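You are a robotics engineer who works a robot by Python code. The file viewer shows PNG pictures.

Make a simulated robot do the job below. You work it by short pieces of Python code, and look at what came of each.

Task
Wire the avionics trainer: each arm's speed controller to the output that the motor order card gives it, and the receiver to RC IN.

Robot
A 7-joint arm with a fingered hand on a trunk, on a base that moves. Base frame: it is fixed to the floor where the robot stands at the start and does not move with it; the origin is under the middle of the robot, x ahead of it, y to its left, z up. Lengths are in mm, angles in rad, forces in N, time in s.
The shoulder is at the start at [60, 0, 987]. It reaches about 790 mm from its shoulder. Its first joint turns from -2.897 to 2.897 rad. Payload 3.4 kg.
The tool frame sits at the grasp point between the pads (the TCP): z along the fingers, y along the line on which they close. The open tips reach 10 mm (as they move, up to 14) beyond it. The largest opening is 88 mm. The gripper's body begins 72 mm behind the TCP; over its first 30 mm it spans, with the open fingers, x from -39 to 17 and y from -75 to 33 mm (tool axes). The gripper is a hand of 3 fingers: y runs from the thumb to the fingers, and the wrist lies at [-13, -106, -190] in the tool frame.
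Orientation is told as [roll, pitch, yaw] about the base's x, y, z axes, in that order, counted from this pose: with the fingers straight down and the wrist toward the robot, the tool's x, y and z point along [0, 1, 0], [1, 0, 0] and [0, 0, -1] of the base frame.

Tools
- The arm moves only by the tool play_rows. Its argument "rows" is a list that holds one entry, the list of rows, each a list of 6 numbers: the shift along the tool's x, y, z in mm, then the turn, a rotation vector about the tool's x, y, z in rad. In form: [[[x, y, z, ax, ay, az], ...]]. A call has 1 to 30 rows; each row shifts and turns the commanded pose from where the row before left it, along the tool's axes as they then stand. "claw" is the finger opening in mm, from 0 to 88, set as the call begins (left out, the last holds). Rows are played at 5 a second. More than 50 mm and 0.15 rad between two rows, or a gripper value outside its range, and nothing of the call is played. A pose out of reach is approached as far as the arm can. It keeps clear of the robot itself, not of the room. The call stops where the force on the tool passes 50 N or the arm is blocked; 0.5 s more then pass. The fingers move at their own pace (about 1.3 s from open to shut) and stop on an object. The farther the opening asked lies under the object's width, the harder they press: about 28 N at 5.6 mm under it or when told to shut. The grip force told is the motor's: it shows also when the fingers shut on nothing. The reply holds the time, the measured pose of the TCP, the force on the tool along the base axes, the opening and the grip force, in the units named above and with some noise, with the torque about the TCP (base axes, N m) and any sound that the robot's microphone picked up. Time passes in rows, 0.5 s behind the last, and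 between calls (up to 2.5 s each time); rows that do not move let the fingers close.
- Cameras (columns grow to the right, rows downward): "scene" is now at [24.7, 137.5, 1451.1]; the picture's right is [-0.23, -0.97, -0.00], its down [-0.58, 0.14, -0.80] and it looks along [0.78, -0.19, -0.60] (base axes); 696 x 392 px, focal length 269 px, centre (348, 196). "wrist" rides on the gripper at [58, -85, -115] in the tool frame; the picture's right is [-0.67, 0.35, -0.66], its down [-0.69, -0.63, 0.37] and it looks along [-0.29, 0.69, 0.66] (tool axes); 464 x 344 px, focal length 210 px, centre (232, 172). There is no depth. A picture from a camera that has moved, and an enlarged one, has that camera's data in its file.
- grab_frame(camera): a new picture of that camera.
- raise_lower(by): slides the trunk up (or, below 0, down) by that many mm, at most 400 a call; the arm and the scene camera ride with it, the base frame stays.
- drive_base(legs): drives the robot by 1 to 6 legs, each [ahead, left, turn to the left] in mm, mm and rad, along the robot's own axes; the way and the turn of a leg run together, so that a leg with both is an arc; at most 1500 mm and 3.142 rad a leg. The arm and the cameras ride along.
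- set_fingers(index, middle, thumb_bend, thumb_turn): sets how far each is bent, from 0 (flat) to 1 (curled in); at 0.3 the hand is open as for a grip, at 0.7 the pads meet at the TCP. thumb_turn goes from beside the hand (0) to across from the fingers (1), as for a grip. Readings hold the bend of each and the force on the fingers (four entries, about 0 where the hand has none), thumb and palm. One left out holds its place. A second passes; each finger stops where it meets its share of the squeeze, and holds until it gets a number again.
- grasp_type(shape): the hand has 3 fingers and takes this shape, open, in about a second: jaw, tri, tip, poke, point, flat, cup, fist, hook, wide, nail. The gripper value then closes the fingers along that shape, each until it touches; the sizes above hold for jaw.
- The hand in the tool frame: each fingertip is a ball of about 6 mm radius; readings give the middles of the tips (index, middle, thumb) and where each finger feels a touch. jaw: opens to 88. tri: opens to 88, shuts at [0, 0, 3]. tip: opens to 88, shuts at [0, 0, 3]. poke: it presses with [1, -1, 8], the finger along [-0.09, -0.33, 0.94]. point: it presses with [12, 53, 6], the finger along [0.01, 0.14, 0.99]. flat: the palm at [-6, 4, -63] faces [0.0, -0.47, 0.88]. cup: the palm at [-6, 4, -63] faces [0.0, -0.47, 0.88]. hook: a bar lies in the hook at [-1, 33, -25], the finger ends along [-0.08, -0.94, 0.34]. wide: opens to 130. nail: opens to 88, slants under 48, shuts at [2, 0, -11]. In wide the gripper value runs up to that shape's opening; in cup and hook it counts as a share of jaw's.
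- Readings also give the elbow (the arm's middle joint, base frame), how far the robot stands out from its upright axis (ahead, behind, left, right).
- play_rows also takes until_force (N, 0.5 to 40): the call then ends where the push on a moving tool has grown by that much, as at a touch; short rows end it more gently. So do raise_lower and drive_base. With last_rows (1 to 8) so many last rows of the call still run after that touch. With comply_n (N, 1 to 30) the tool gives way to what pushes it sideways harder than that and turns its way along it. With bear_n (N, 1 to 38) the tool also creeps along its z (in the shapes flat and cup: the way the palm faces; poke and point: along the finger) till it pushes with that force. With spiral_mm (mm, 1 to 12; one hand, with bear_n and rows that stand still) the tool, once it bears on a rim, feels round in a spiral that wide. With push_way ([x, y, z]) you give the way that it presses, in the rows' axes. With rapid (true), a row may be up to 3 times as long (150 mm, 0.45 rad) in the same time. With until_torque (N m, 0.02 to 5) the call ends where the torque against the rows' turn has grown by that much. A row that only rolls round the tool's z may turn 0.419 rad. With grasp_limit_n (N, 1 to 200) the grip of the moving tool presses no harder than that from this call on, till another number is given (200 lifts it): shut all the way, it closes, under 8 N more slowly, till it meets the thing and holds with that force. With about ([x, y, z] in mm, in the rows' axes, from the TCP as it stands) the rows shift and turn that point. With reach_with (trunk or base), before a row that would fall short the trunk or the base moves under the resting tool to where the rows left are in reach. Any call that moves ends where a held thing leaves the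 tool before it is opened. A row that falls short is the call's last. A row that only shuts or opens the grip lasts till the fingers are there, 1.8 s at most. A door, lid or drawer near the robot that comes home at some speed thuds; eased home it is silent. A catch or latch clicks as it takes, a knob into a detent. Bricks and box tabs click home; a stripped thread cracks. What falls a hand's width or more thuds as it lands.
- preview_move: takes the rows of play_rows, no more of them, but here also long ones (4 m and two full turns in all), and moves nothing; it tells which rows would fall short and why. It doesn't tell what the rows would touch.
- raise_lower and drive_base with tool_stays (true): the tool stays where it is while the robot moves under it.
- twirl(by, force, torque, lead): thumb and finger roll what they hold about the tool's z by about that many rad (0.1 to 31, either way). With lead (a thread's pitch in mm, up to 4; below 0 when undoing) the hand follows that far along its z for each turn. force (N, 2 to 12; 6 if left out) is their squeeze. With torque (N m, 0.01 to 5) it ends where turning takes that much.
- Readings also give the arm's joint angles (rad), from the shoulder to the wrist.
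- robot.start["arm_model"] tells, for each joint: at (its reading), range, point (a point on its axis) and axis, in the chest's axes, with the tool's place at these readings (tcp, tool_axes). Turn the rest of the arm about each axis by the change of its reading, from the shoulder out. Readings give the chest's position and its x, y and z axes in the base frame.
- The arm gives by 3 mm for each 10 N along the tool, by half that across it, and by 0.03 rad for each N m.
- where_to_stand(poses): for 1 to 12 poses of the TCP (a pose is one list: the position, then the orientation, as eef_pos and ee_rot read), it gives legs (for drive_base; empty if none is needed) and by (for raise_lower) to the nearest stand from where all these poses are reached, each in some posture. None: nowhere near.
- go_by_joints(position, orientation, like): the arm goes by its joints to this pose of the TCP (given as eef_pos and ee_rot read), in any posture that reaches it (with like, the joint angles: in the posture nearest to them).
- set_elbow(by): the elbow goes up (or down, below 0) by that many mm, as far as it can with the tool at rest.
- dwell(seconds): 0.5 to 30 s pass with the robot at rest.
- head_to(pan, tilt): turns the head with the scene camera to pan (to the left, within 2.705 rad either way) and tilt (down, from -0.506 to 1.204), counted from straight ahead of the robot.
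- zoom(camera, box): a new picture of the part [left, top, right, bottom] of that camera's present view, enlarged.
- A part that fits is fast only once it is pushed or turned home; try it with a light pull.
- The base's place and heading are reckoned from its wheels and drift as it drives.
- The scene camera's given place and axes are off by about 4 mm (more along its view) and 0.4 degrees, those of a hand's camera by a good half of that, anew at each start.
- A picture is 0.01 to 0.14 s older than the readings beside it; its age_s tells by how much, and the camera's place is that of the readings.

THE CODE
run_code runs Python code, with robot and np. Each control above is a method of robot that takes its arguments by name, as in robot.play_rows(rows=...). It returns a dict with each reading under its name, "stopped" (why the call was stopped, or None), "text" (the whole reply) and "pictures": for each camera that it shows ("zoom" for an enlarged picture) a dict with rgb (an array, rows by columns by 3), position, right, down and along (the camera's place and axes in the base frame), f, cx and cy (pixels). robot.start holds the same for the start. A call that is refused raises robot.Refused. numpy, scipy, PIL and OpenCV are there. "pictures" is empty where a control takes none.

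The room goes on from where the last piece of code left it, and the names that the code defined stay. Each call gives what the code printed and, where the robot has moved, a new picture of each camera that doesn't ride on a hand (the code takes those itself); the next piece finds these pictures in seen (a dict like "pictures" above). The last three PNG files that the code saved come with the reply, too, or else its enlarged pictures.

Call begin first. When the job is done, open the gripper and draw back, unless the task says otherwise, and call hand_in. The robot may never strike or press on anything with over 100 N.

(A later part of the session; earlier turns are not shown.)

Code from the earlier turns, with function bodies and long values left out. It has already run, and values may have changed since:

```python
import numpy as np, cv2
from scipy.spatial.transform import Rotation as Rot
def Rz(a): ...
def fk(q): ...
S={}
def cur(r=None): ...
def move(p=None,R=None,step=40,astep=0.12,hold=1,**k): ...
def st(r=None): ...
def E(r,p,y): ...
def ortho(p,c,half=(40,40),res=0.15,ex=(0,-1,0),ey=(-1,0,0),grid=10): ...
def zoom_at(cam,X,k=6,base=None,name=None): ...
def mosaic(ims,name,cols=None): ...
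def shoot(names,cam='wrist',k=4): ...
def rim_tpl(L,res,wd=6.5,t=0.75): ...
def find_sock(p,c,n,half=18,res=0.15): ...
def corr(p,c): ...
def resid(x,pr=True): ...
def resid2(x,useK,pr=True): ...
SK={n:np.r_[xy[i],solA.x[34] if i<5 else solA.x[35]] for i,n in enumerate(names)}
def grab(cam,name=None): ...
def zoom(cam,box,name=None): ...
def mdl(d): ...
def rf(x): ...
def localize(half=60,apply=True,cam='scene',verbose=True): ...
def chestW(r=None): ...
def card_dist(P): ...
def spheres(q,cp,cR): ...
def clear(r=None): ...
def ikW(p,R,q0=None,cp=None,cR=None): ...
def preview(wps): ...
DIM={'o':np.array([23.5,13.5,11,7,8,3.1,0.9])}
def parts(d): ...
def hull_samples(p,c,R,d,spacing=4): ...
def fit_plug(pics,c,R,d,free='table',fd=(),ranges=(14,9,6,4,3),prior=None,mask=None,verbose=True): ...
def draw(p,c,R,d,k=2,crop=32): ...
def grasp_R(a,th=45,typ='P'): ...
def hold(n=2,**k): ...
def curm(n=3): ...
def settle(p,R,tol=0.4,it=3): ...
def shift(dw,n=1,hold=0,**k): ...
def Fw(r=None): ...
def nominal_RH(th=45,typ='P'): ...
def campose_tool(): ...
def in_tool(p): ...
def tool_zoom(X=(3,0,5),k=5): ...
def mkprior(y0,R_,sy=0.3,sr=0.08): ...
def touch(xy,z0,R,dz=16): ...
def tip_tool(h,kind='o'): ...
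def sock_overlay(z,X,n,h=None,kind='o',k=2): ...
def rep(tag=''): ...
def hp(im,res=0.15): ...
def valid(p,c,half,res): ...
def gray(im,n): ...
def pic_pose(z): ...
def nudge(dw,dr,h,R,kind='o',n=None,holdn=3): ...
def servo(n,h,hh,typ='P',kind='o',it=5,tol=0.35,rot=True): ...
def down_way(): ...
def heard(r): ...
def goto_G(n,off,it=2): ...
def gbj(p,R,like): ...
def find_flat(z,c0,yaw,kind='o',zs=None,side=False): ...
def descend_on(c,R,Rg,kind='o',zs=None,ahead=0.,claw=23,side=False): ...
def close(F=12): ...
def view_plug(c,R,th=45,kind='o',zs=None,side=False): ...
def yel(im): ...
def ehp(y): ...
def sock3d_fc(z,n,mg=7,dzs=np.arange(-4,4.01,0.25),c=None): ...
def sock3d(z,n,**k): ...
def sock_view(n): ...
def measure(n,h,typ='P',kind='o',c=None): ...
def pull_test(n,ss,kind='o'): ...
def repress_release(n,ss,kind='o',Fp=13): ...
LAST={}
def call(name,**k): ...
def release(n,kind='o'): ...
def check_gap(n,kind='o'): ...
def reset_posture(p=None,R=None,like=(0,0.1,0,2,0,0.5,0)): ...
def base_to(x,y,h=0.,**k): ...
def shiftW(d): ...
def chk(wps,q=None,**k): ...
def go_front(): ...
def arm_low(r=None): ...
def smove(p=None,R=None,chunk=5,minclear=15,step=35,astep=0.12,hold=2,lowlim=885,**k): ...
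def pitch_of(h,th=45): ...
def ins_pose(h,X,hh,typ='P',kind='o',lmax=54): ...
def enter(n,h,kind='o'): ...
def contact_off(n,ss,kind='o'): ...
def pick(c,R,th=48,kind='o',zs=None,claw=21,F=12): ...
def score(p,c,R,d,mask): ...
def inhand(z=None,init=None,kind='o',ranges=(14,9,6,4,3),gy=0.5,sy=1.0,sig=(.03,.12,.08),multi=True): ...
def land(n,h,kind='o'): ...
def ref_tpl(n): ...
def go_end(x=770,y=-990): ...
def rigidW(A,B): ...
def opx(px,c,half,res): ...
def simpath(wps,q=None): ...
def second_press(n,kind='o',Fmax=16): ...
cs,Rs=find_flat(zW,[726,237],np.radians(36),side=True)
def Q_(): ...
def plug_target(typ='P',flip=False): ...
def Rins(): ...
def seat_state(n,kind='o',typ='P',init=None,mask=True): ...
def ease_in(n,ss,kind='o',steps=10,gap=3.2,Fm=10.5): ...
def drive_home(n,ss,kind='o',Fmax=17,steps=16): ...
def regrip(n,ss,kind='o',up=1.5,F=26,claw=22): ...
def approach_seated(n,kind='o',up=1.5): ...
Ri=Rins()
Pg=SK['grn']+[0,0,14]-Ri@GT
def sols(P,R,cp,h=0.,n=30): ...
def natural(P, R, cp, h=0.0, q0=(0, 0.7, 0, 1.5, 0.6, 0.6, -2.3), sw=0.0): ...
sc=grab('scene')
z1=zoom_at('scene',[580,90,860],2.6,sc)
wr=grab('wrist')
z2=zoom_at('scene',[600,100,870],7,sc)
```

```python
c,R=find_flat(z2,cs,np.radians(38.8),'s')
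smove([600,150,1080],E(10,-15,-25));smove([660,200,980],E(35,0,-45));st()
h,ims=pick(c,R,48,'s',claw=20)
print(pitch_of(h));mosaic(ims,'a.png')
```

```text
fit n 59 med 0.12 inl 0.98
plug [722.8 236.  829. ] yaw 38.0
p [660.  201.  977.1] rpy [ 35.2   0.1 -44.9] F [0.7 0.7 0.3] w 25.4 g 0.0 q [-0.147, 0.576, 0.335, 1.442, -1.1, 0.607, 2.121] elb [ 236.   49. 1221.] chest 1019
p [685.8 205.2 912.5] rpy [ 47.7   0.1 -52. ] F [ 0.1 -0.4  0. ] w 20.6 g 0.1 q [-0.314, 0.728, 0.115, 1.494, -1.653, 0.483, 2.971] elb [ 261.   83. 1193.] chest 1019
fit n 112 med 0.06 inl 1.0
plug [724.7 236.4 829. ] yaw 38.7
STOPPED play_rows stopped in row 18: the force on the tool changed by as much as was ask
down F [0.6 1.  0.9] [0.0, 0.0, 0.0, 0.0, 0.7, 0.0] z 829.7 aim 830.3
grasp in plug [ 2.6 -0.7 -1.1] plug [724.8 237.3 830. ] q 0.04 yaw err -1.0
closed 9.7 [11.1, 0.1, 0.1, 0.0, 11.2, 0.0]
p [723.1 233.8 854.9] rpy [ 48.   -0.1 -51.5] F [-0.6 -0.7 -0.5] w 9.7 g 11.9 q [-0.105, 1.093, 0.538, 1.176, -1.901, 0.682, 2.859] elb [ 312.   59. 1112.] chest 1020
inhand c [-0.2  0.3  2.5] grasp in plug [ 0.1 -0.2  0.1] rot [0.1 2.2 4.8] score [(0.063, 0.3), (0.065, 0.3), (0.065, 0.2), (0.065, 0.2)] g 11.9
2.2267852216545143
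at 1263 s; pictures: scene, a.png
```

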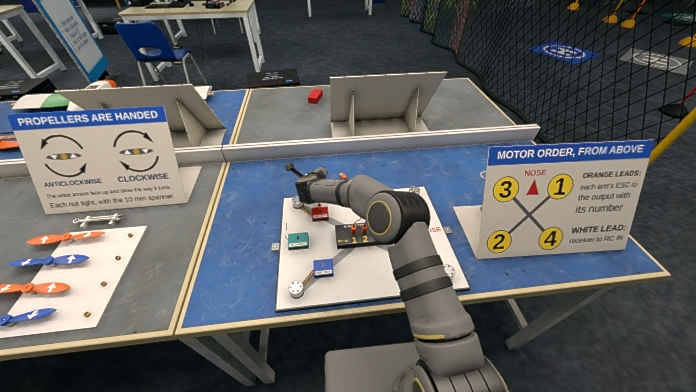

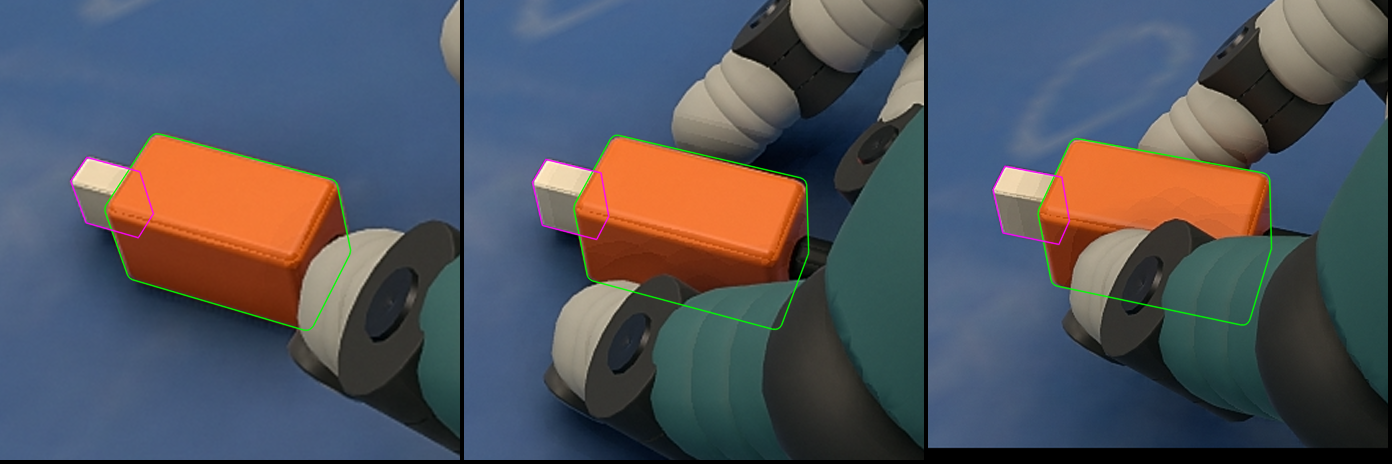

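```python
wps=[([700,215,930],E(48,0,-48)),([630,160,1020],E(35,0,-35)),([540,85,1070],E(10,0,-15)),([460,10,1050],E(-25,0,15))]
simpath(wps)
for P,Rr in wps: smove(P,Rr,hold=0,step=25,astep=0.1);st()
hold(2)
h=inhand(None,h[:2],kind='s');print(pitch_of(h))
sc=grab('scene');z1=zoom_at('scene',[500,60,920],2.6,sc);wr=grab('wrist')
mosaic([z1['rgb'],wr['rgb']],'a.png')
```

```text
True [ 0.03  0.83  0.6   1.41 -1.81  0.62  2.77]
   True [ 0.46  0.47  0.91  1.64 -1.13  0.56  1.85]
   True [ 1.17  0.27  1.51  1.71 -0.61  0.82  0.85]
   True [ 1.85  0.53  2.24  2.13 -1.09  0.91  0.42]
p [700.4 214.1 932.1] rpy [ 48.   -0.2 -48.1] F [-0.6  0.8 -0.6] w 9.6 g 11.8 q [0.021, 0.82, 0.59, 1.408, -1.791, 0.616, 2.756] elb [ 281.   32. 1173.] chest 1020
p [ 629.7  161.8 1020.9] rpy [ 35.1   0.3 -34.9] F [-0.4  0.5 -0.6] w 7.9 g 12.2 q [0.459, 0.471, 0.916, 1.628, -1.107, 0.562, 1.834] elb [ 207.  -18. 1242.] chest 1019
p [ 542.    84.5 1068.6] rpy [ 10.   -0.1 -14.9] F [-0.3 -0.1  0. ] w 8.0 g 11.7 q [1.152, 0.286, 1.492, 1.707, -0.635, 0.822, 0.855] elb [ 138.  -39. 1267.] chest 1020
p [ 459.1    9.1 1049.8] rpy [-25.2   0.1  15.1] F [ 0.3 -0.3 -0.9] w 8.0 g 12.4 q [1.841, 0.543, 2.236, 2.126, -1.096, 0.923, 0.422] elb [  66. -103. 1254.] chest 1018
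inhand c [ 1.7 -0.3  3.1] grasp in plug [-1.7 -0.8 -0.7] rot [-0.3 -3.5  2.4] score [(0.087, -0.3), (0.093, -0.4), (0.093, -0.3), (0.095, -0.4)] g 12.4
-3.547524442449566
at 1274 s; pictures: scene, a.png
```

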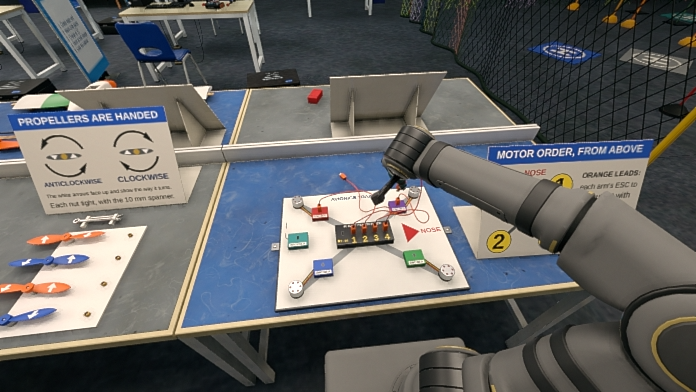

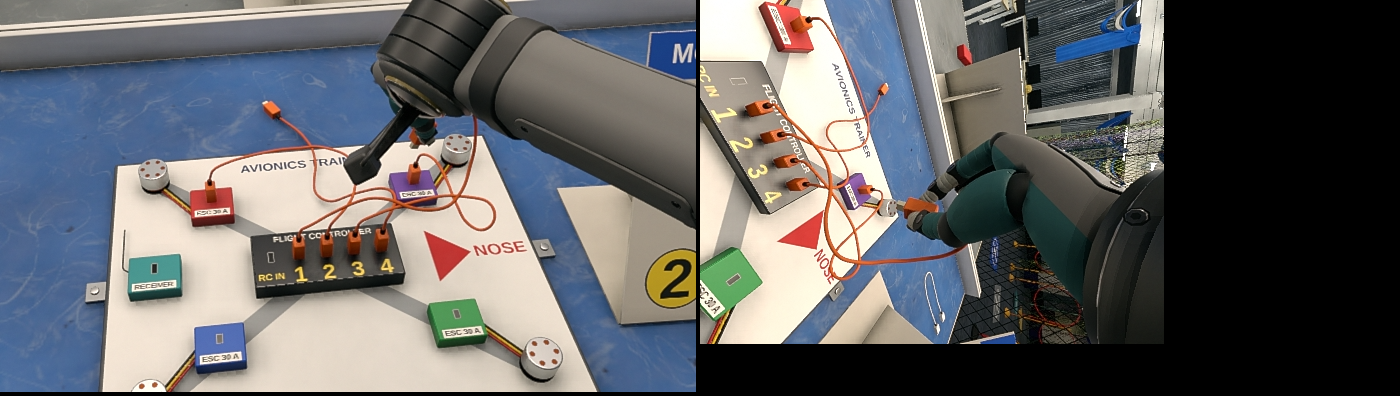

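```python
base_to(-150,-20,0.,tool_stays=True);st();print(clear())
base_to(-240,-190,0.,tool_stays=True);st();print(clear())
call('head_to',pan=0.3,tilt=0.68)
localize(80);st()
```

```text
base [-148.  -19. 1019.] -0.003
p [ 458.7   10.4 1050.3] rpy [-25.2   0.1  15.1] F [-0.3 -0.9  0. ] w 8.0 g 11.9 q [0.607, 0.579, 1.119, 1.405, -1.126, 0.958, 0.304] elb [  56.  -86. 1231.] chest 1019
(213, 22)
base [-209. -133. 1018.] -0.001
p [ 459.8   11.5 1050.5] rpy [-25.2   0.1  15.1] F [-0.3  0.3 -0.9] w 8.0 g 12.1 q [-0.063, 0.955, 0.916, 0.646, -1.283, 1.215, 0.211] elb [  75.  -94. 1150.] chest 1018
(214, 22)
loc n 14 / 16 rot -0.004 shift at FC [ 0.9 -0.3] rms 0.4
p [ 460.6   11.4 1050.3] rpy [-25.2   0.1  14.8] F [-0.2  0.1  1. ] w 8.0 g 11.9 q [-0.061, 0.955, 0.916, 0.648, -1.283, 1.215, 0.211] elb [  75.  -93. 1150.] chest 1018
at 1282 s; pictures: scene, 2380_zoom.png, 2381_zoom.png, 2382_zoom.png
```

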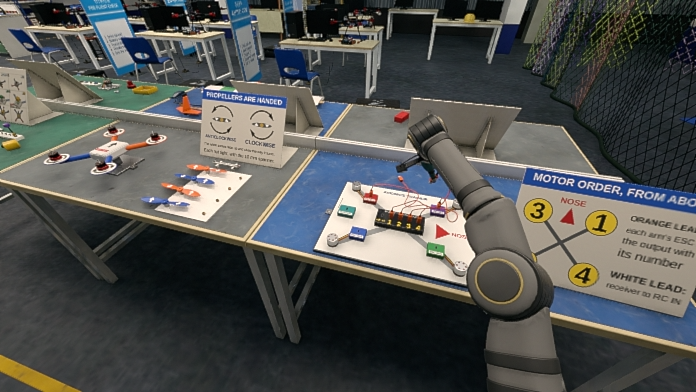

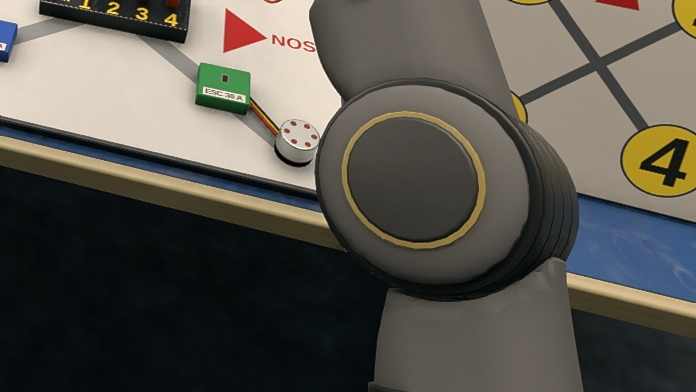

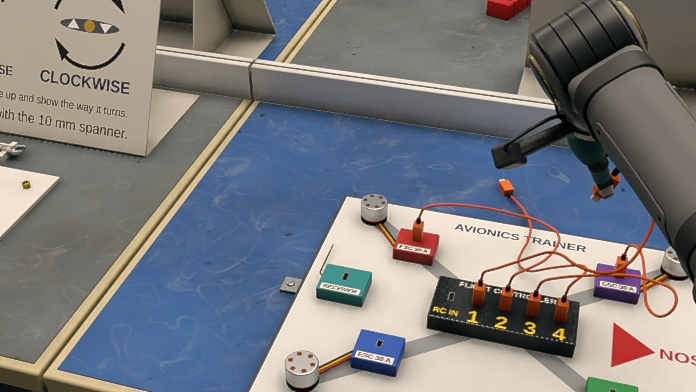

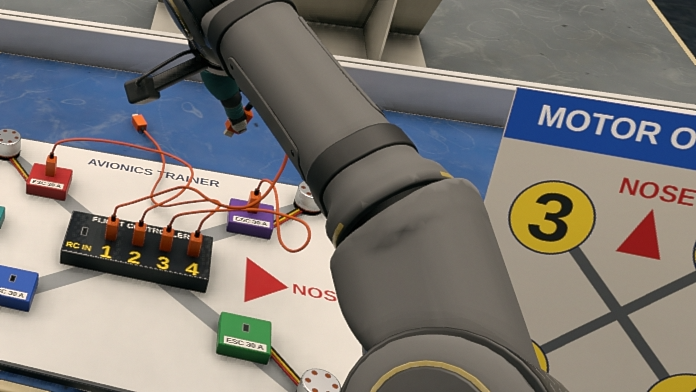

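```python
wps=[([420,-20,1030],E(-40,0,45)),([395,-38,1000],E(-45,0,70)),([392,-38,960],Ri),([392,-38,875],Ri)]
simpath(wps);preview(wps)
```

```text
True [ 0.51  0.6   1.09  1.53 -1.29  0.65  0.05]
   True [ 0.95  0.74  1.4   1.8  -1.19  0.35 -0.53]
   True [ 1.01  1.26  1.6   1.72 -1.05  0.59 -1.28]
   True [ 0.99  1.35  1.42  1.76 -1.16  0.42 -1.29]
every row is in reach
fingertips at the last pose, as now bent (base frame): [[1007.0, 509.0, 872.0], [984.0, 531.0, 915.0], [991.0, 501.0, 872.0]]
at 1282 s; pictures: scene
```

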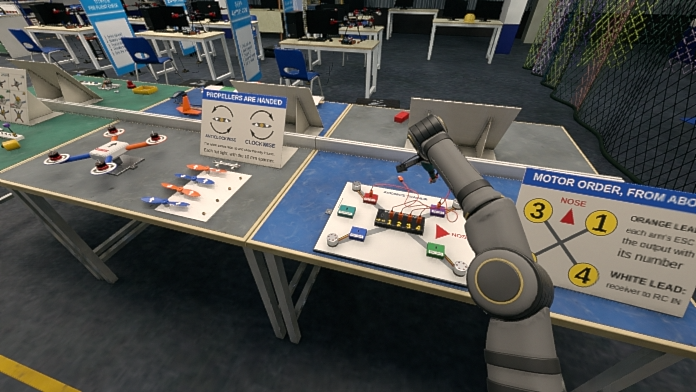

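```python
for P,Rr in wps[:3]: smove(P,Rr,hold=0,step=25,astep=0.1);st()
hold(2);print(clear(),arm_low())
h=inhand(None,h[:2],kind='s');print(pitch_of(h))
sc=grab('scene');z1=zoom_at('scene',[450,20,900],3,sc);wr=grab('wrist')
mosaic([z1['rgb'],wr['rgb'],draw(in_tool(h[2]),h[0],h[1],DIM['s'])],'a.png',2)
```

```text
p [ 419.5  -19.6 1031.1] rpy [-39.9   0.   44.9] F [-0.5 -0.5 -0.7] w 8.2 g 11.7 q [0.497, 0.583, 1.07, 1.525, -1.258, 0.642, 0.033] elb [   4. -184. 1225.] chest 1018
p [396.4 -39.6 999.9] rpy [-45.    0.1  70.2] F [ 0.2  0.8 -0.3] w 8.3 g 12.3 q [0.949, 0.742, 1.389, 1.792, -1.173, 0.349, -0.552] elb [ -20. -260. 1206.] chest 1019
p [390.9 -37.9 960.1] rpy [-45.    0.1  91.2] F [ 0.3 -0.1 -0.2] w 8.3 g 12.0 q [1.009, 1.243, 1.583, 1.723, -1.04, 0.579, -1.278] elb [  10. -322. 1104.] chest 1019
(166, 22) 1050.3986153610372
inhand c [ 1.9 -0.5  2.5] grasp in plug [-1.6 -1.  -1.2] rot [-0.2 -6.8  3.1] score [(0.119, -0.5), (0.12, -0.5), (0.121, -0.5), (0.121, -0.6)] g 12.4
-6.769389372813306
at 1288 s; pictures: scene, a.png
```

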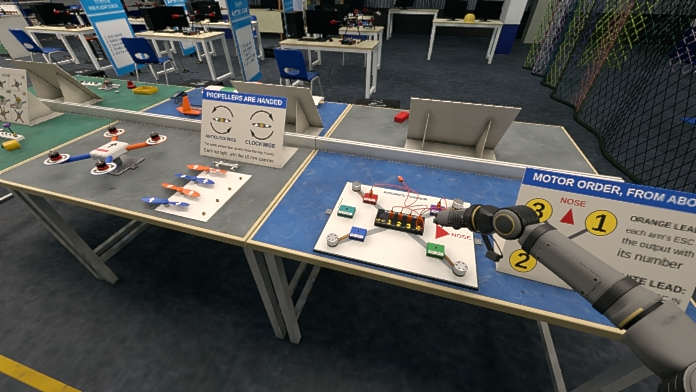

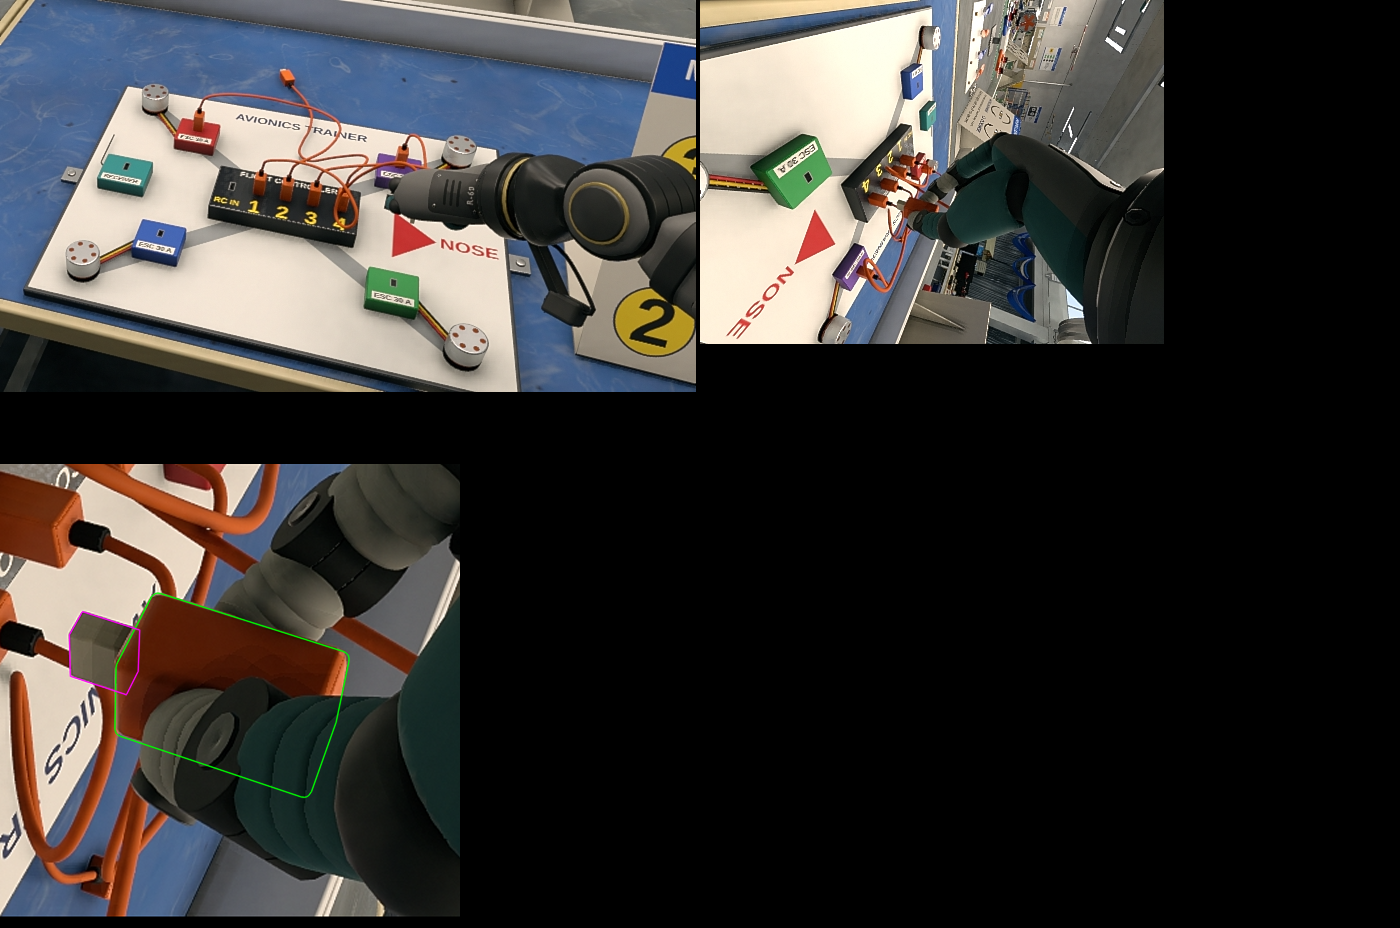

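```python
n='grn';kind='s'
P,Rr=ins_pose(h,SK[n],35,kind=kind);smove(P,Rr,step=15,astep=0.06);st()
h=inhand(None,h[:2],kind=kind)
P,Rr=ins_pose(h,SK[n],14,kind=kind);smove(P,Rr,step=10,astep=0.06,hold=3);st()
h=inhand(None,h[:2],kind=kind)
e,er,s,z,X,p,R=measure(n,h,'P',kind)
mosaic([sock_overlay(z,X,n,h,kind),draw(in_tool(h[2]),h[0],h[1],DIM[kind])],'a.png')
```

```text
p [391.6 -37.1 905.2] rpy [-51.7  -3.4  91.3] F [-0.4  0.4  0.1] w 8.1 g 12.4 q [1.058, 1.353, 1.457, 1.84, -1.21, 0.318, -1.278] elb [   5. -338. 1072.] chest 1019
inhand c [0.3 1.5 5.5] grasp in plug [-1.9  1.3  2.2] rot [-0.4 -6.9  6.9] score [(0.148, 1.5), (0.149, 1.4), (0.15, 1.5), (0.151, 1.5)] g 12.4
p [386.5 -42.2 888.6] rpy [-52.   -6.8  91.2] F [ 0.2 -0.4 -0.2] w 7.5 g 12.1 q [1.094, 1.447, 1.443, 1.857, -1.204, 0.286, -1.346] elb [  -0. -346. 1049.] chest 1019
inhand c [0.6 1.3 5.4] grasp in plug [-2.2  1.   1.9] rot [ 0.4 -5.7  5.3] score [(0.126, 1.3), (0.126, 1.2), (0.127, 1.2), (0.127, 1.1)] g 12.1
  e [ 0.38 -1.11 15.71] rot [ 1.5 -1.3 -0.9] s 0.93 sock-map [-0.6  2.4 -0.7]
at 1291 s; pictures: scene, a.png
```

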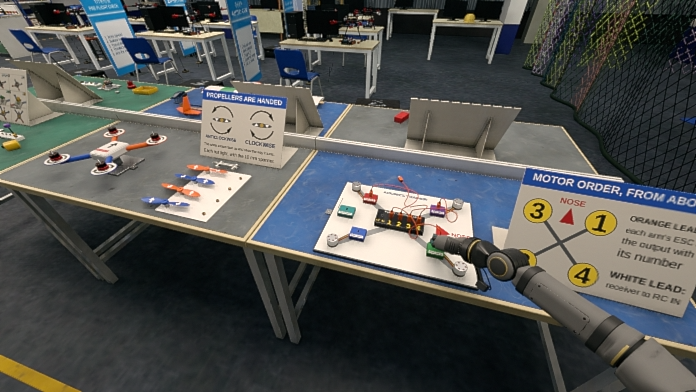

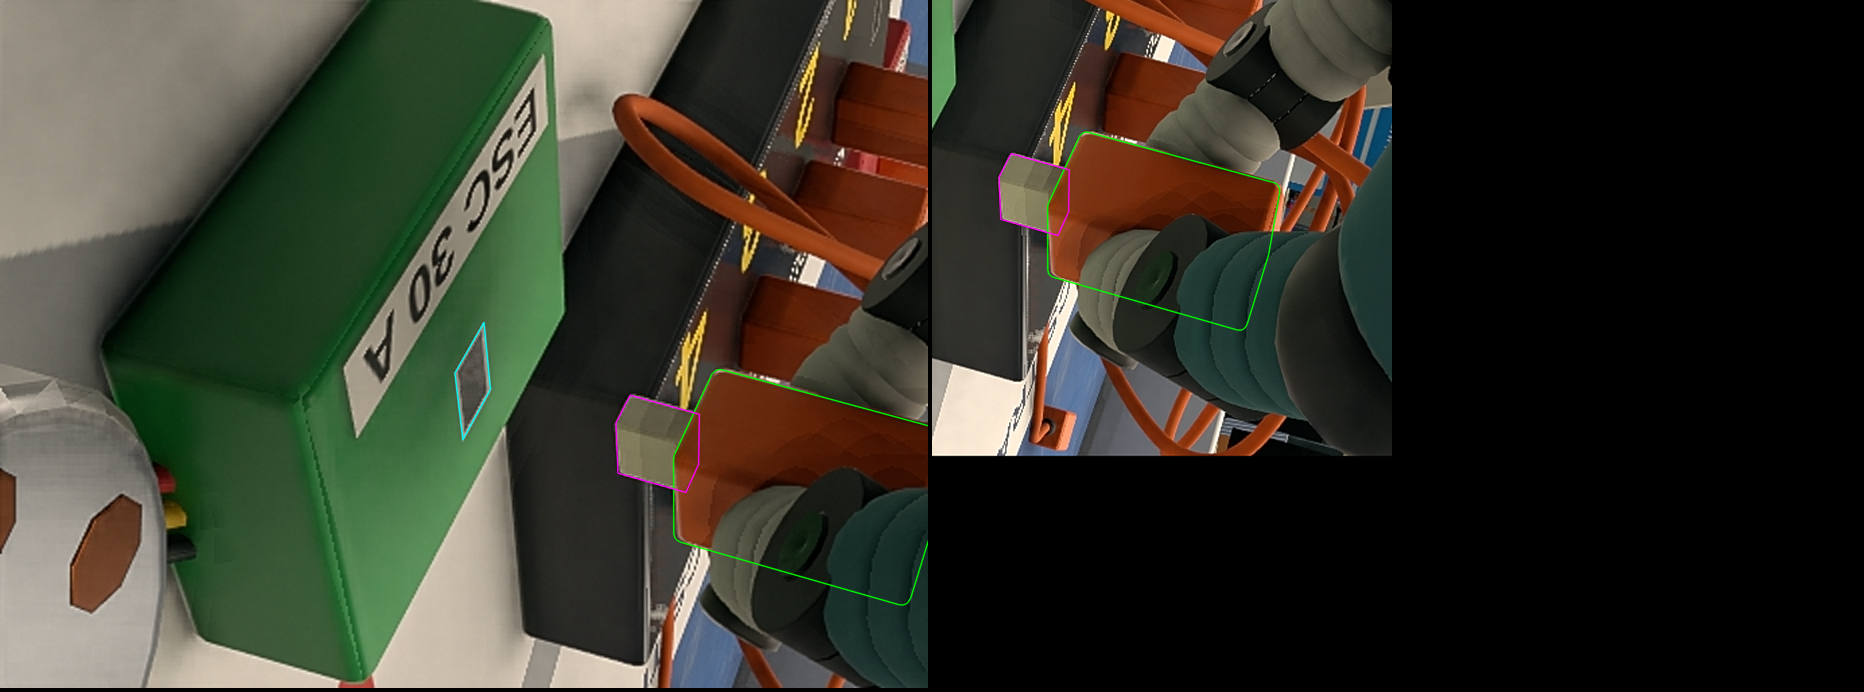

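```python
e,z,X=servo(n,h,6,kind=kind,it=3,rot=False);st()
h=inhand(None,h[:2],kind=kind,gy=0.2,sy=0.5)
e,er,s,z,X,p,R=measure(n,h,'P',kind)
mosaic([sock_overlay(z,X,n,h,kind),draw(in_tool(h[2]),h[0],h[1],DIM[kind])],'a.png');print(S['r']['fingertips'])
```

```text
e [ 0.38 -1.1  15.7 ] rot [ 1.5 -1.3 -0.9] s 0.93 sock-map [-0.6  2.4 -0.7]
  e [-0.19  0.23  6.26] rot [ 1.4 -1.3 -0.8] s 0.94 sock-map [-1.   1.  -0.7]
p [387.2 -40.7 877.3] rpy [-52.   -6.8  91.2] F [-0.3  0.1  0.1] w 8.3 g 12.1 q [1.087, 1.454, 1.419, 1.857, -1.216, 0.265, -1.346] elb [  -1. -349. 1042.] chest 1019
inhand c [ 1.8 -0.4  2.7] grasp in plug [-1.5 -0.4 -1. ] rot [-3.7 -6.4  4.4] score [(0.16, -0.4), (0.16, -0.4), (0.165, -0.5), (0.167, -0.4)] g 12.1
  e [-3.27 -1.36  6.8 ] rot [ 2.  -0.8  3.3] s 0.94 sock-map [-1.   1.  -0.7]
[[1.9, 9.6, 3.2], [-6.7, -1.8, -49.1], [1.7, -8.3, 1.8]]
at 1292 s; pictures: scene, a.png
```

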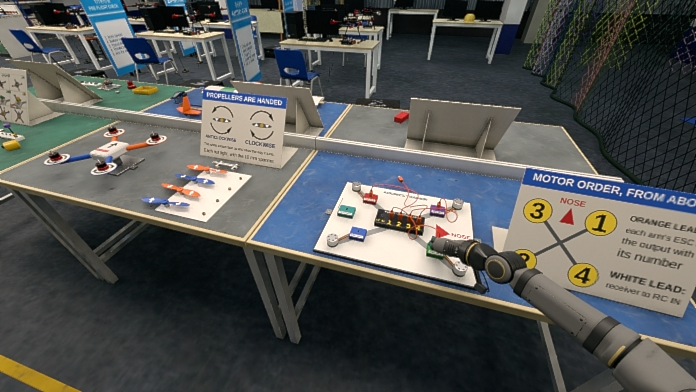

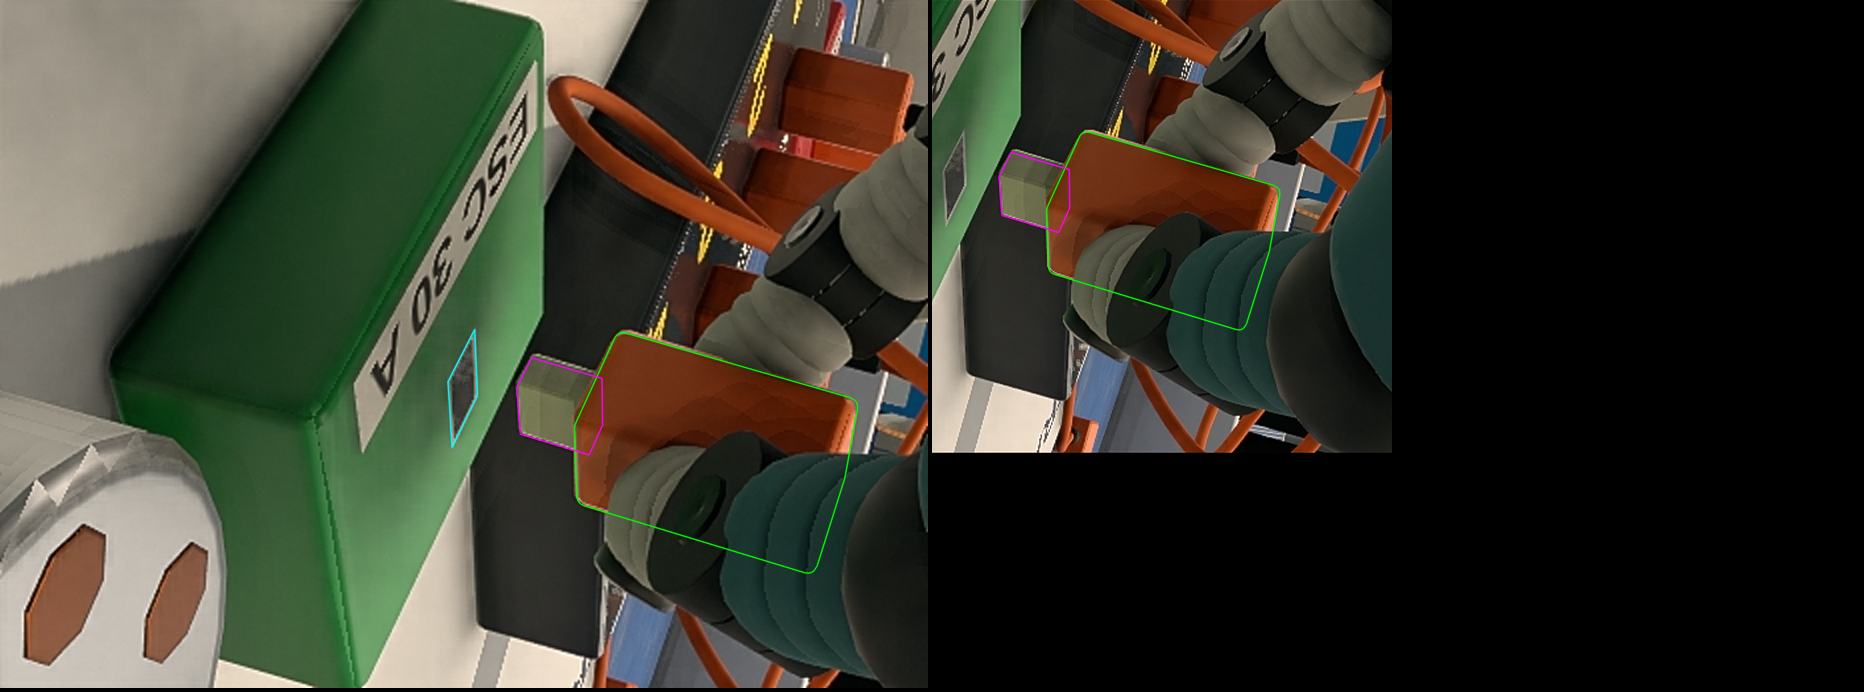

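```python
h=inhand(None,(h[0],nominal_RH()@Rot.from_rotvec(np.radians([0,-6.3,5])).as_matrix()),kind=kind,gy=0.65,sy=0.25,sig=(.015,.12,.08))
e,z,X=servo(n,h,5,kind=kind,it=3)
ss,e,hc,oi=land(n,h,kind);st()
mosaic([ss['im'],oi],'a.png')
```

```text
inhand c [1.4 0.3 3.6] grasp in plug [-1.8 -0.2  0. ] rot [-1.7 -6.9  4.6] score [(0.178, 0.3), (0.179, 0.3), (0.179, 0.3), (0.179, 0.3)] g 12.1
  e [-2.44 -0.65  6.59] rot [ 1.9 -0.2  1.3] s 0.94 sock-map [-1.   1.  -0.7]
  e [ 1.   -0.34  3.14] rot [ 0.1 -0.2  0.1] s 0.86 sock-map [-0.4  0.2  0.1]
  e [-0.32 -0.12  5.29] rot [ 0.2 -0.1  0.2] s 0.91 sock-map [-0.6  2.   0.6]
  e [-0.32 -0.12  5.29] rot [ 0.2 -0.1  0.2] s 0.91 sock-map [-0.6  2.   0.6]
  e [0.58 0.32 1.85] rot [ 0.1 -0.2  0.1] s 0.91 sock-map [-0.6  1.   1.2]
  e [0.52 0.28 1.96] rot [ 0.1 -0.2  0.1] s 0.91 sock-map [-0.5  1.1  1.3]
  e [-0.31 -0.8   1.61] rot [ 0.2 -0.1  0.1] s 0.77 sock-map [-0.   1.8 -0. ]
  e [0.4  0.7  2.24] rot [ 0.1 -0.1  0.1] s 0.9 sock-map [-1.9  1.5 -0.6]
STOPPED play_rows stopped in row 6: the force on the tool changed by as much as was aske
  gap 6.6 c-X [ 0.6 -0.2 18.3] tilt [-0.3  2.6  0.7] G-X [-0.3  0.7 20. ] s 0.75 q 0.01 F [-0.2 -0.1  1.7] g 11.7
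contact tip off [ 2.39  1.29 -0.  ] tilt [ 0.3 -4.5  0.8] c in tool [0.3 1.4 4.8] q 0.04
p [388.7 -37.9 873. ] rpy [-51.9  -4.9  90.2] F [-0.2 -1.2  2. ] w 8.4 g 11.7 q [1.051, 1.361, 1.353, 1.861, -1.25, 0.192, -1.25] elb [   6. -341. 1064.] chest 1019
at 1300 s; pictures: scene, a.png
```

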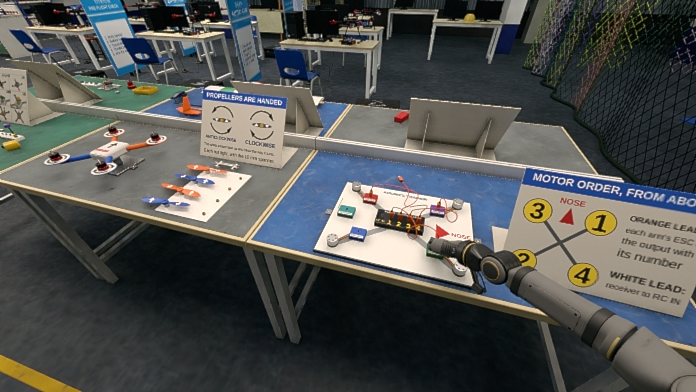

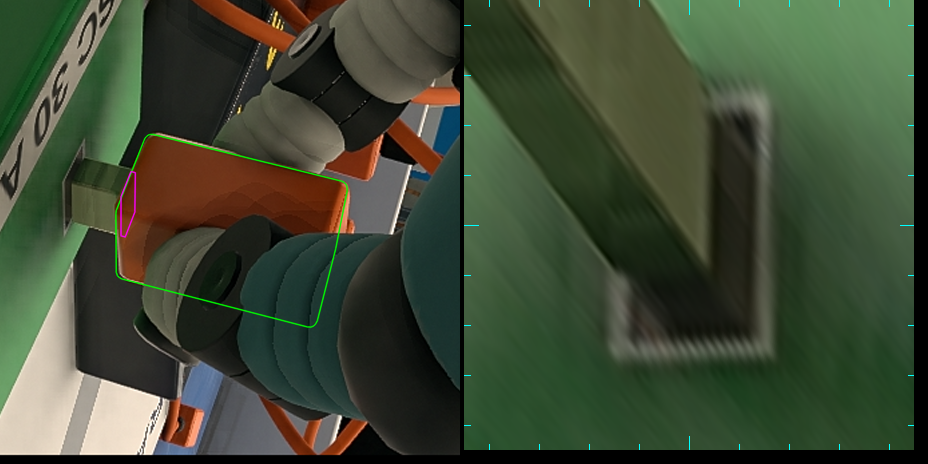

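```python
shift([0,0,2.5],hold=1);shift([-2.25,-1.0,0],hold=2)
r=shift([0,0,-6],n=6,until_force=2.2);r=hold(3)
h=hc;LAST.pop(n,None);ss=seat_state(n,kind,init=h[:2]);st()
if ss['gap']>6.3: e,hc=contact_off(n,ss,kind)
mosaic([ss['im'],ortho(ss['z'],ss['X'],(9,9),0.04,grid=2)],'a.png')
```

```text
STOPPED play_rows stopped in row 4: the force on the tool changed by as much as was aske
  gap 7.1 c-X [-0.2  2.4 18.7] tilt [-6.3 -1.  -0.5] G-X [-0.3  2.7 20.1] s 0.64 q 0.03 F [0.5 0.1 0.8] g 12.5
p [385.7 -39.3 871.5] rpy [-52.   -4.8  90.3] F [-0.7  0.8  0.7] w 8.4 g 12.5 q [1.058, 1.354, 1.351, 1.871, -1.25, 0.187, -1.246] elb [   6. -338. 1068.] chest 1019
contact tip off [-0.22  0.3   0.01] tilt [-0.1 -4.7  0.8] c in tool [0.7 0.5 4.2] q 0.04
at 1304 s; pictures: scene, a.png
```

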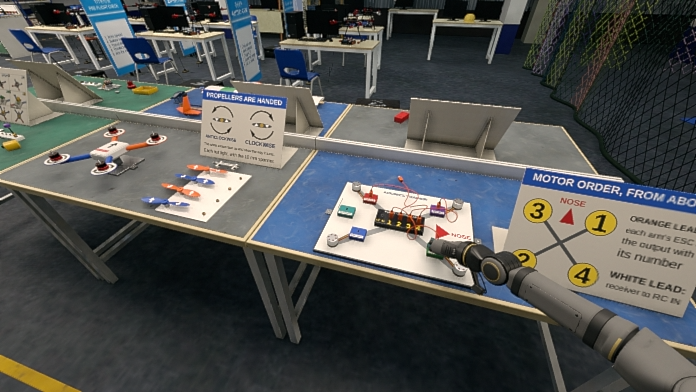

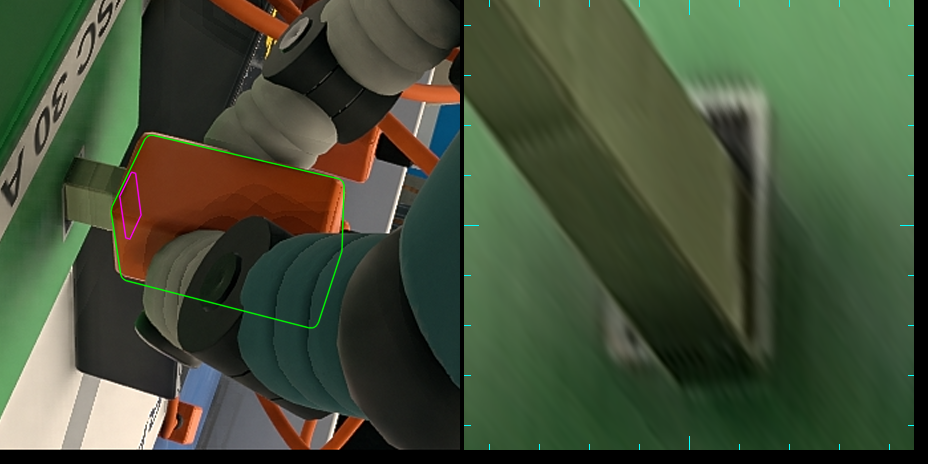

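```python
shift([0,0,2.5],hold=1);shift([2.1,0.9,0],hold=2)
r=shift([0,0,-6],n=6,until_force=3);r=hold(3)
LAST.pop(n,None);ss=seat_state(n,kind,init=h[:2]);st()
zz=zoom_at('wrist',SK[n]+[0,0,4],9)
mosaic([ss['im'],ortho(ss['z'],ss['X'],(9,9),0.04,grid=2),zz['rgb']],'a.png')
```

```text
STOPPED play_rows stopped in row 5: the force on the tool changed by as much as was aske
  gap 6.5 c-X [ 1.4 -0.2 18.2] tilt [3.3 0.1 1.3] G-X [ 0.2  0.8 21.1] s 0.75 q 0.04 F [-0.1 -0.1  1.8] g 12.0
p [388.1 -37.  872.8] rpy [-52.   -4.8  90.3] F [0.3 0.3 2.3] w 9.0 g 12.0 q [1.051, 1.356, 1.353, 1.862, -1.246, 0.19, -1.25] elb [   4. -338. 1067.] chest 1019
at 1308 s; pictures: scene, a.png
```

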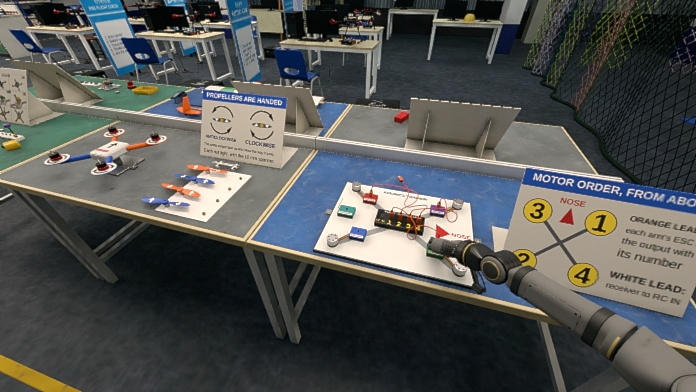

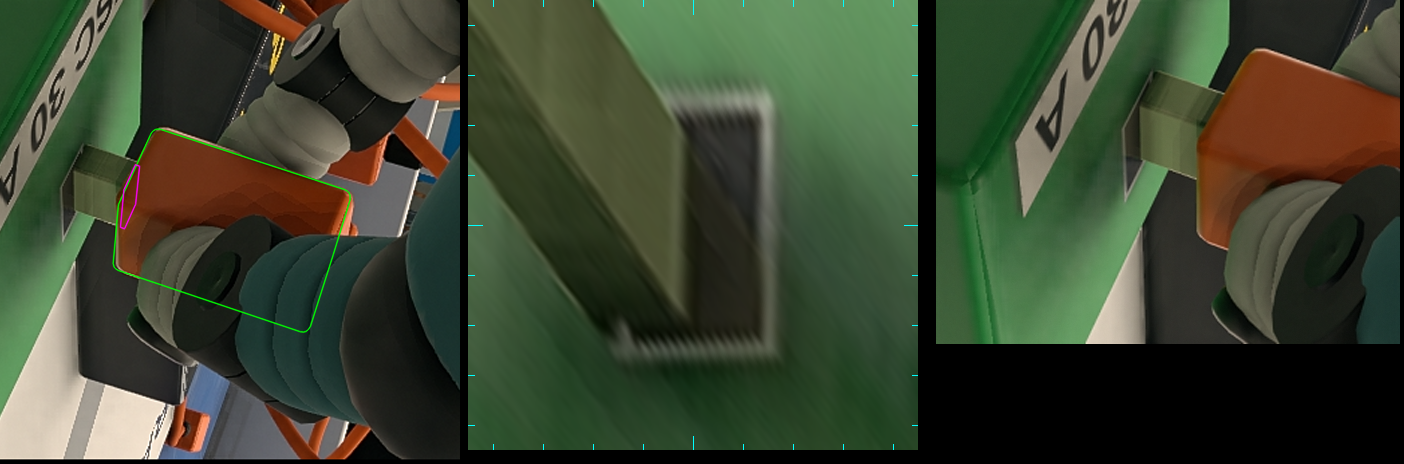

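```python
e,hc=contact_off(n,ss,kind)
shift([0,0,2.5],hold=1);shift([-0.3,-1.7,0],hold=2)
r=shift([0,0,-6],n=6,until_force=3);r=hold(3)
LAST.pop(n,None);ss=seat_state(n,kind,init=h[:2]);st()
if ss['gap']>6.3: e,hc=contact_off(n,ss,kind)
zz=zoom_at('wrist',SK[n]+[0,0,4],9)
mosaic([ss['im'],ortho(ss['z'],ss['X'],(9,9),0.04,grid=2),zz['rgb']],'a.png')
```

```text
contact tip off [ 0.76  2.7  -0.  ] tilt [ 4.1 -1.7  0.5] c in tool [1.5 0.9 5. ] q 0.035
STOPPED play_rows stopped in row 6: the force on the tool changed by as much as was aske
  gap 6.9 c-X [-1.1  0.8 18.6] tilt [-3.5 -1.8  0.5] G-X [-1.5  0.9 20. ] s 0.67 q 0.03 F [0.2 0.  1.3] g 11.5
p [388.1 -40.2 872. ] rpy [-51.9  -4.9  90.2] F [0.1 0.7 1.4] w 9.6 g 11.5 q [1.058, 1.365, 1.356, 1.862, -1.243, 0.195, -1.262] elb [   1. -338. 1066.] chest 1019
contact tip off [ 0.28 -0.58  0.  ] tilt [ 1.3 -3.   0.6] c in tool [1.1 0.4 3.6] q 0.028
at 1312 s; pictures: scene, a.png
```

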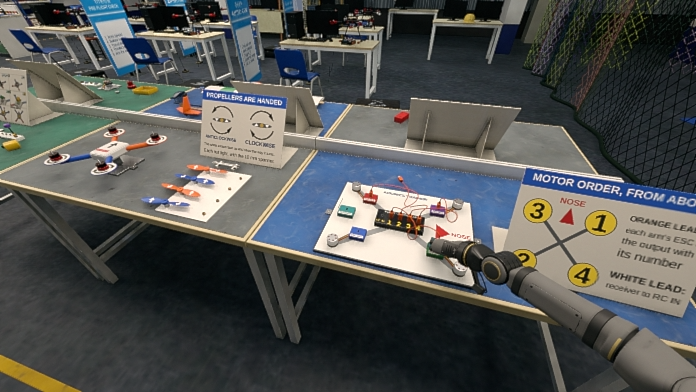

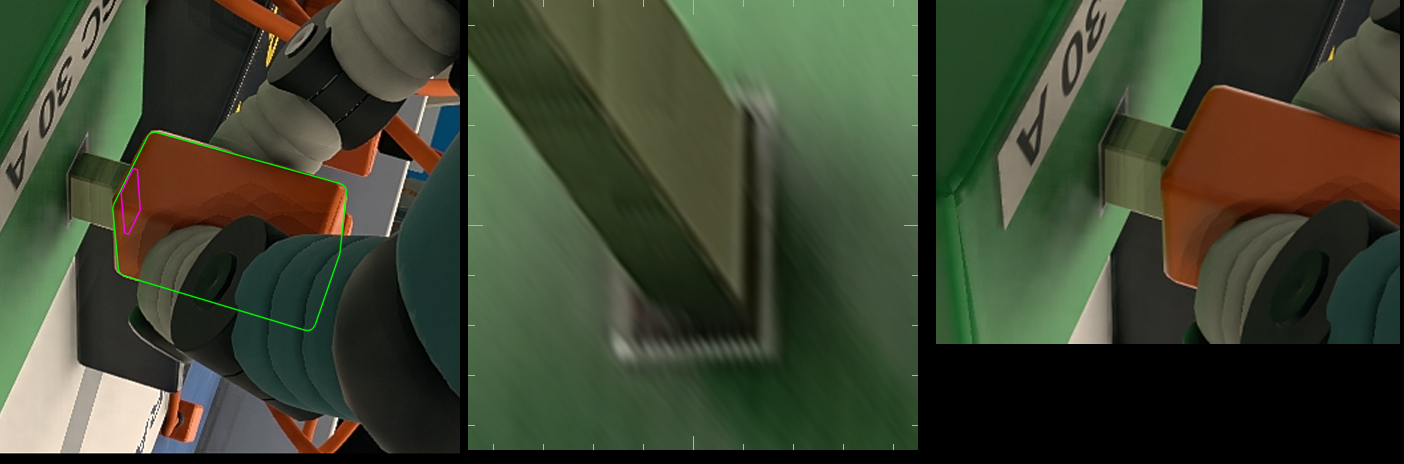

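```python
ims=[]
for d_ in ([-.4,.2,-.7],[-.2,0,-1.],[0,0,-1.]):
    shift(d_,hold=3);ss=seat_state(n,kind,init=hc);ims.append(ss['im'])
    if ss['F'][2]>7:break
zz=zoom_at('wrist',SK[n]+[0,0,4],9)
mosaic([ss['im'],ortho(ss['z'],ss['X'],(9,9),0.04,grid=2),zz['rgb']],'a.png')
```

```text
gap 6.7 c-X [-1.4 -0.5 18.4] tilt [-0.1 -2.9  0.8] G-X [-2.2  1.3 19.7] s 0.7 q 0.04 F [-0.4  0.1  1.2] g 11.9
  gap 6.5 c-X [-1.5  0.3 18.1] tilt [-2.4 -3.   1. ] G-X [-2.1  1.8 18.9] s 0.7 q 0.03 F [-0.5  0.4  2. ] g 11.6
  gap 6.1 c-X [-1.4  0.  17.8] tilt [-1.7 -2.8  1.2] G-X [-1.9  1.4 18.5] s 0.68 q 0.03 F [-1.   0.7  2.2] g 12.2
at 1315 s; pictures: scene, a.png
```

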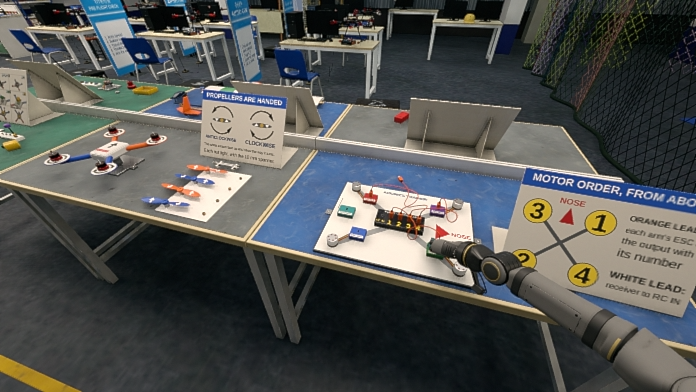

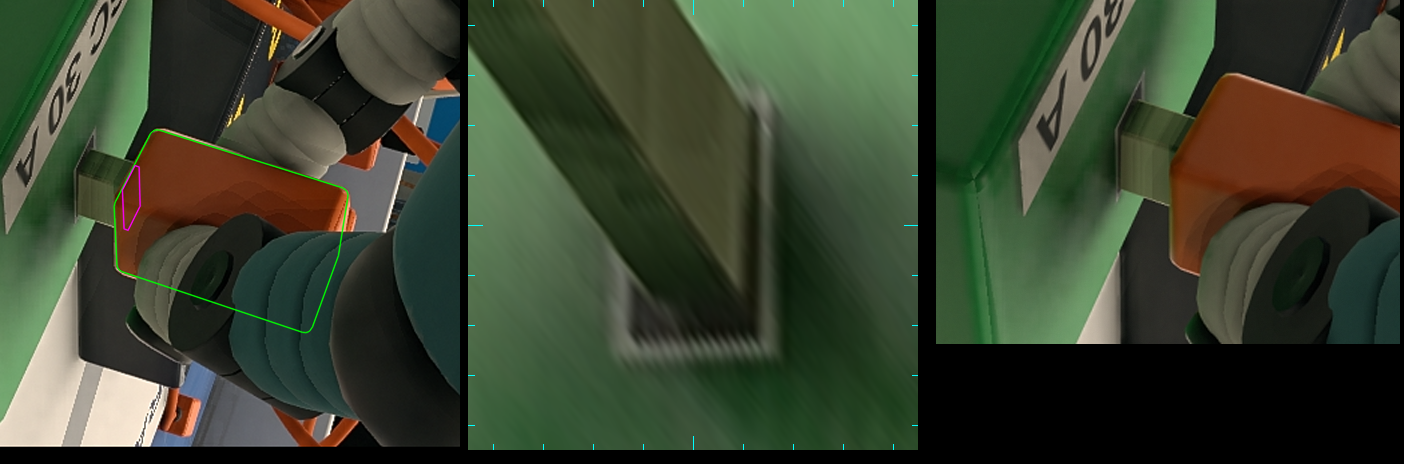

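```python
ss,ims=ease_in(n,ss,kind,steps=12,gap=3.8);st()
zz=zoom_at('wrist',SK[n]+[0,0,8],6)
mosaic([ims[-1],zz['rgb']],'a.png')
```

```text
gap 6.2 c-X [-1.2  0.  17.8] tilt [-1.9 -2.1  0.8] G-X [-1.4  1.1 17.9] s 0.69 q 0.03 F [-1.1  1.2  4.5] g 12.2
  gap 6.0 c-X [-0.6 -0.4 17.7] tilt [-0.5 -0.5  0.8] G-X [-1.   0.9 17.7] s 0.68 q 0.03 F [-1.   1.3  5. ] g 11.5
  gap 5.7 c-X [-0.1 -0.  17.3] tilt [-1.1  1.4  0.4] G-X [-0.8  1.7 16.7] s 0.69 q 0.03 F [-0.3  2.2  7.5] g 12.1
  gap 5.7 c-X [-0.2 -0.  17.3] tilt [-1.1  1.4  0.4] G-X [-0.7  1.6 16.7] s 0.68 q 0.03 F [-0.4  2.6  7.3] g 11.4
  gap 5.8 c-X [-0.4 -0.  17.4] tilt [-1.   0.7  0.5] G-X [-0.7  1.2 16.4] s 0.69 q 0.03 F [-0.4  2.7  8.7] g 11.7
  gap 5.5 c-X [ 0.5  0.4 17.2] tilt [-2.2  3.   0.4] G-X [-0.2  1.2 16.7] s 0.67 q 0.03 F [0.  2.9 8.9] g 11.9
  gap 5.4 c-X [ 0.3  0.4 17.1] tilt [-2.1  2.4  0.5] G-X [-0.6  1.  16.7] s 0.67 q 0.04 F [1.4 3.3 9.2] g 11.9
  gap 5.8 c-X [-0.8  1.3 17.5] tilt [-5.  -1.5  0.4] G-X [-0.7  0.4 16.6] s 0.66 q 0.04 F [ 1.3  3.4 11.2] g 11.5
p [388.9 -39.2 867.6] rpy [-52.2  -5.   90.3] F [-3.2  1.4 11.8] w 9.1 g 11.5 q [1.052, 1.379, 1.347, 1.855, -1.246, 0.187, -1.272] elb [   7. -338. 1064.] chest 1020
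at 1323 s; pictures: scene, a.png
```

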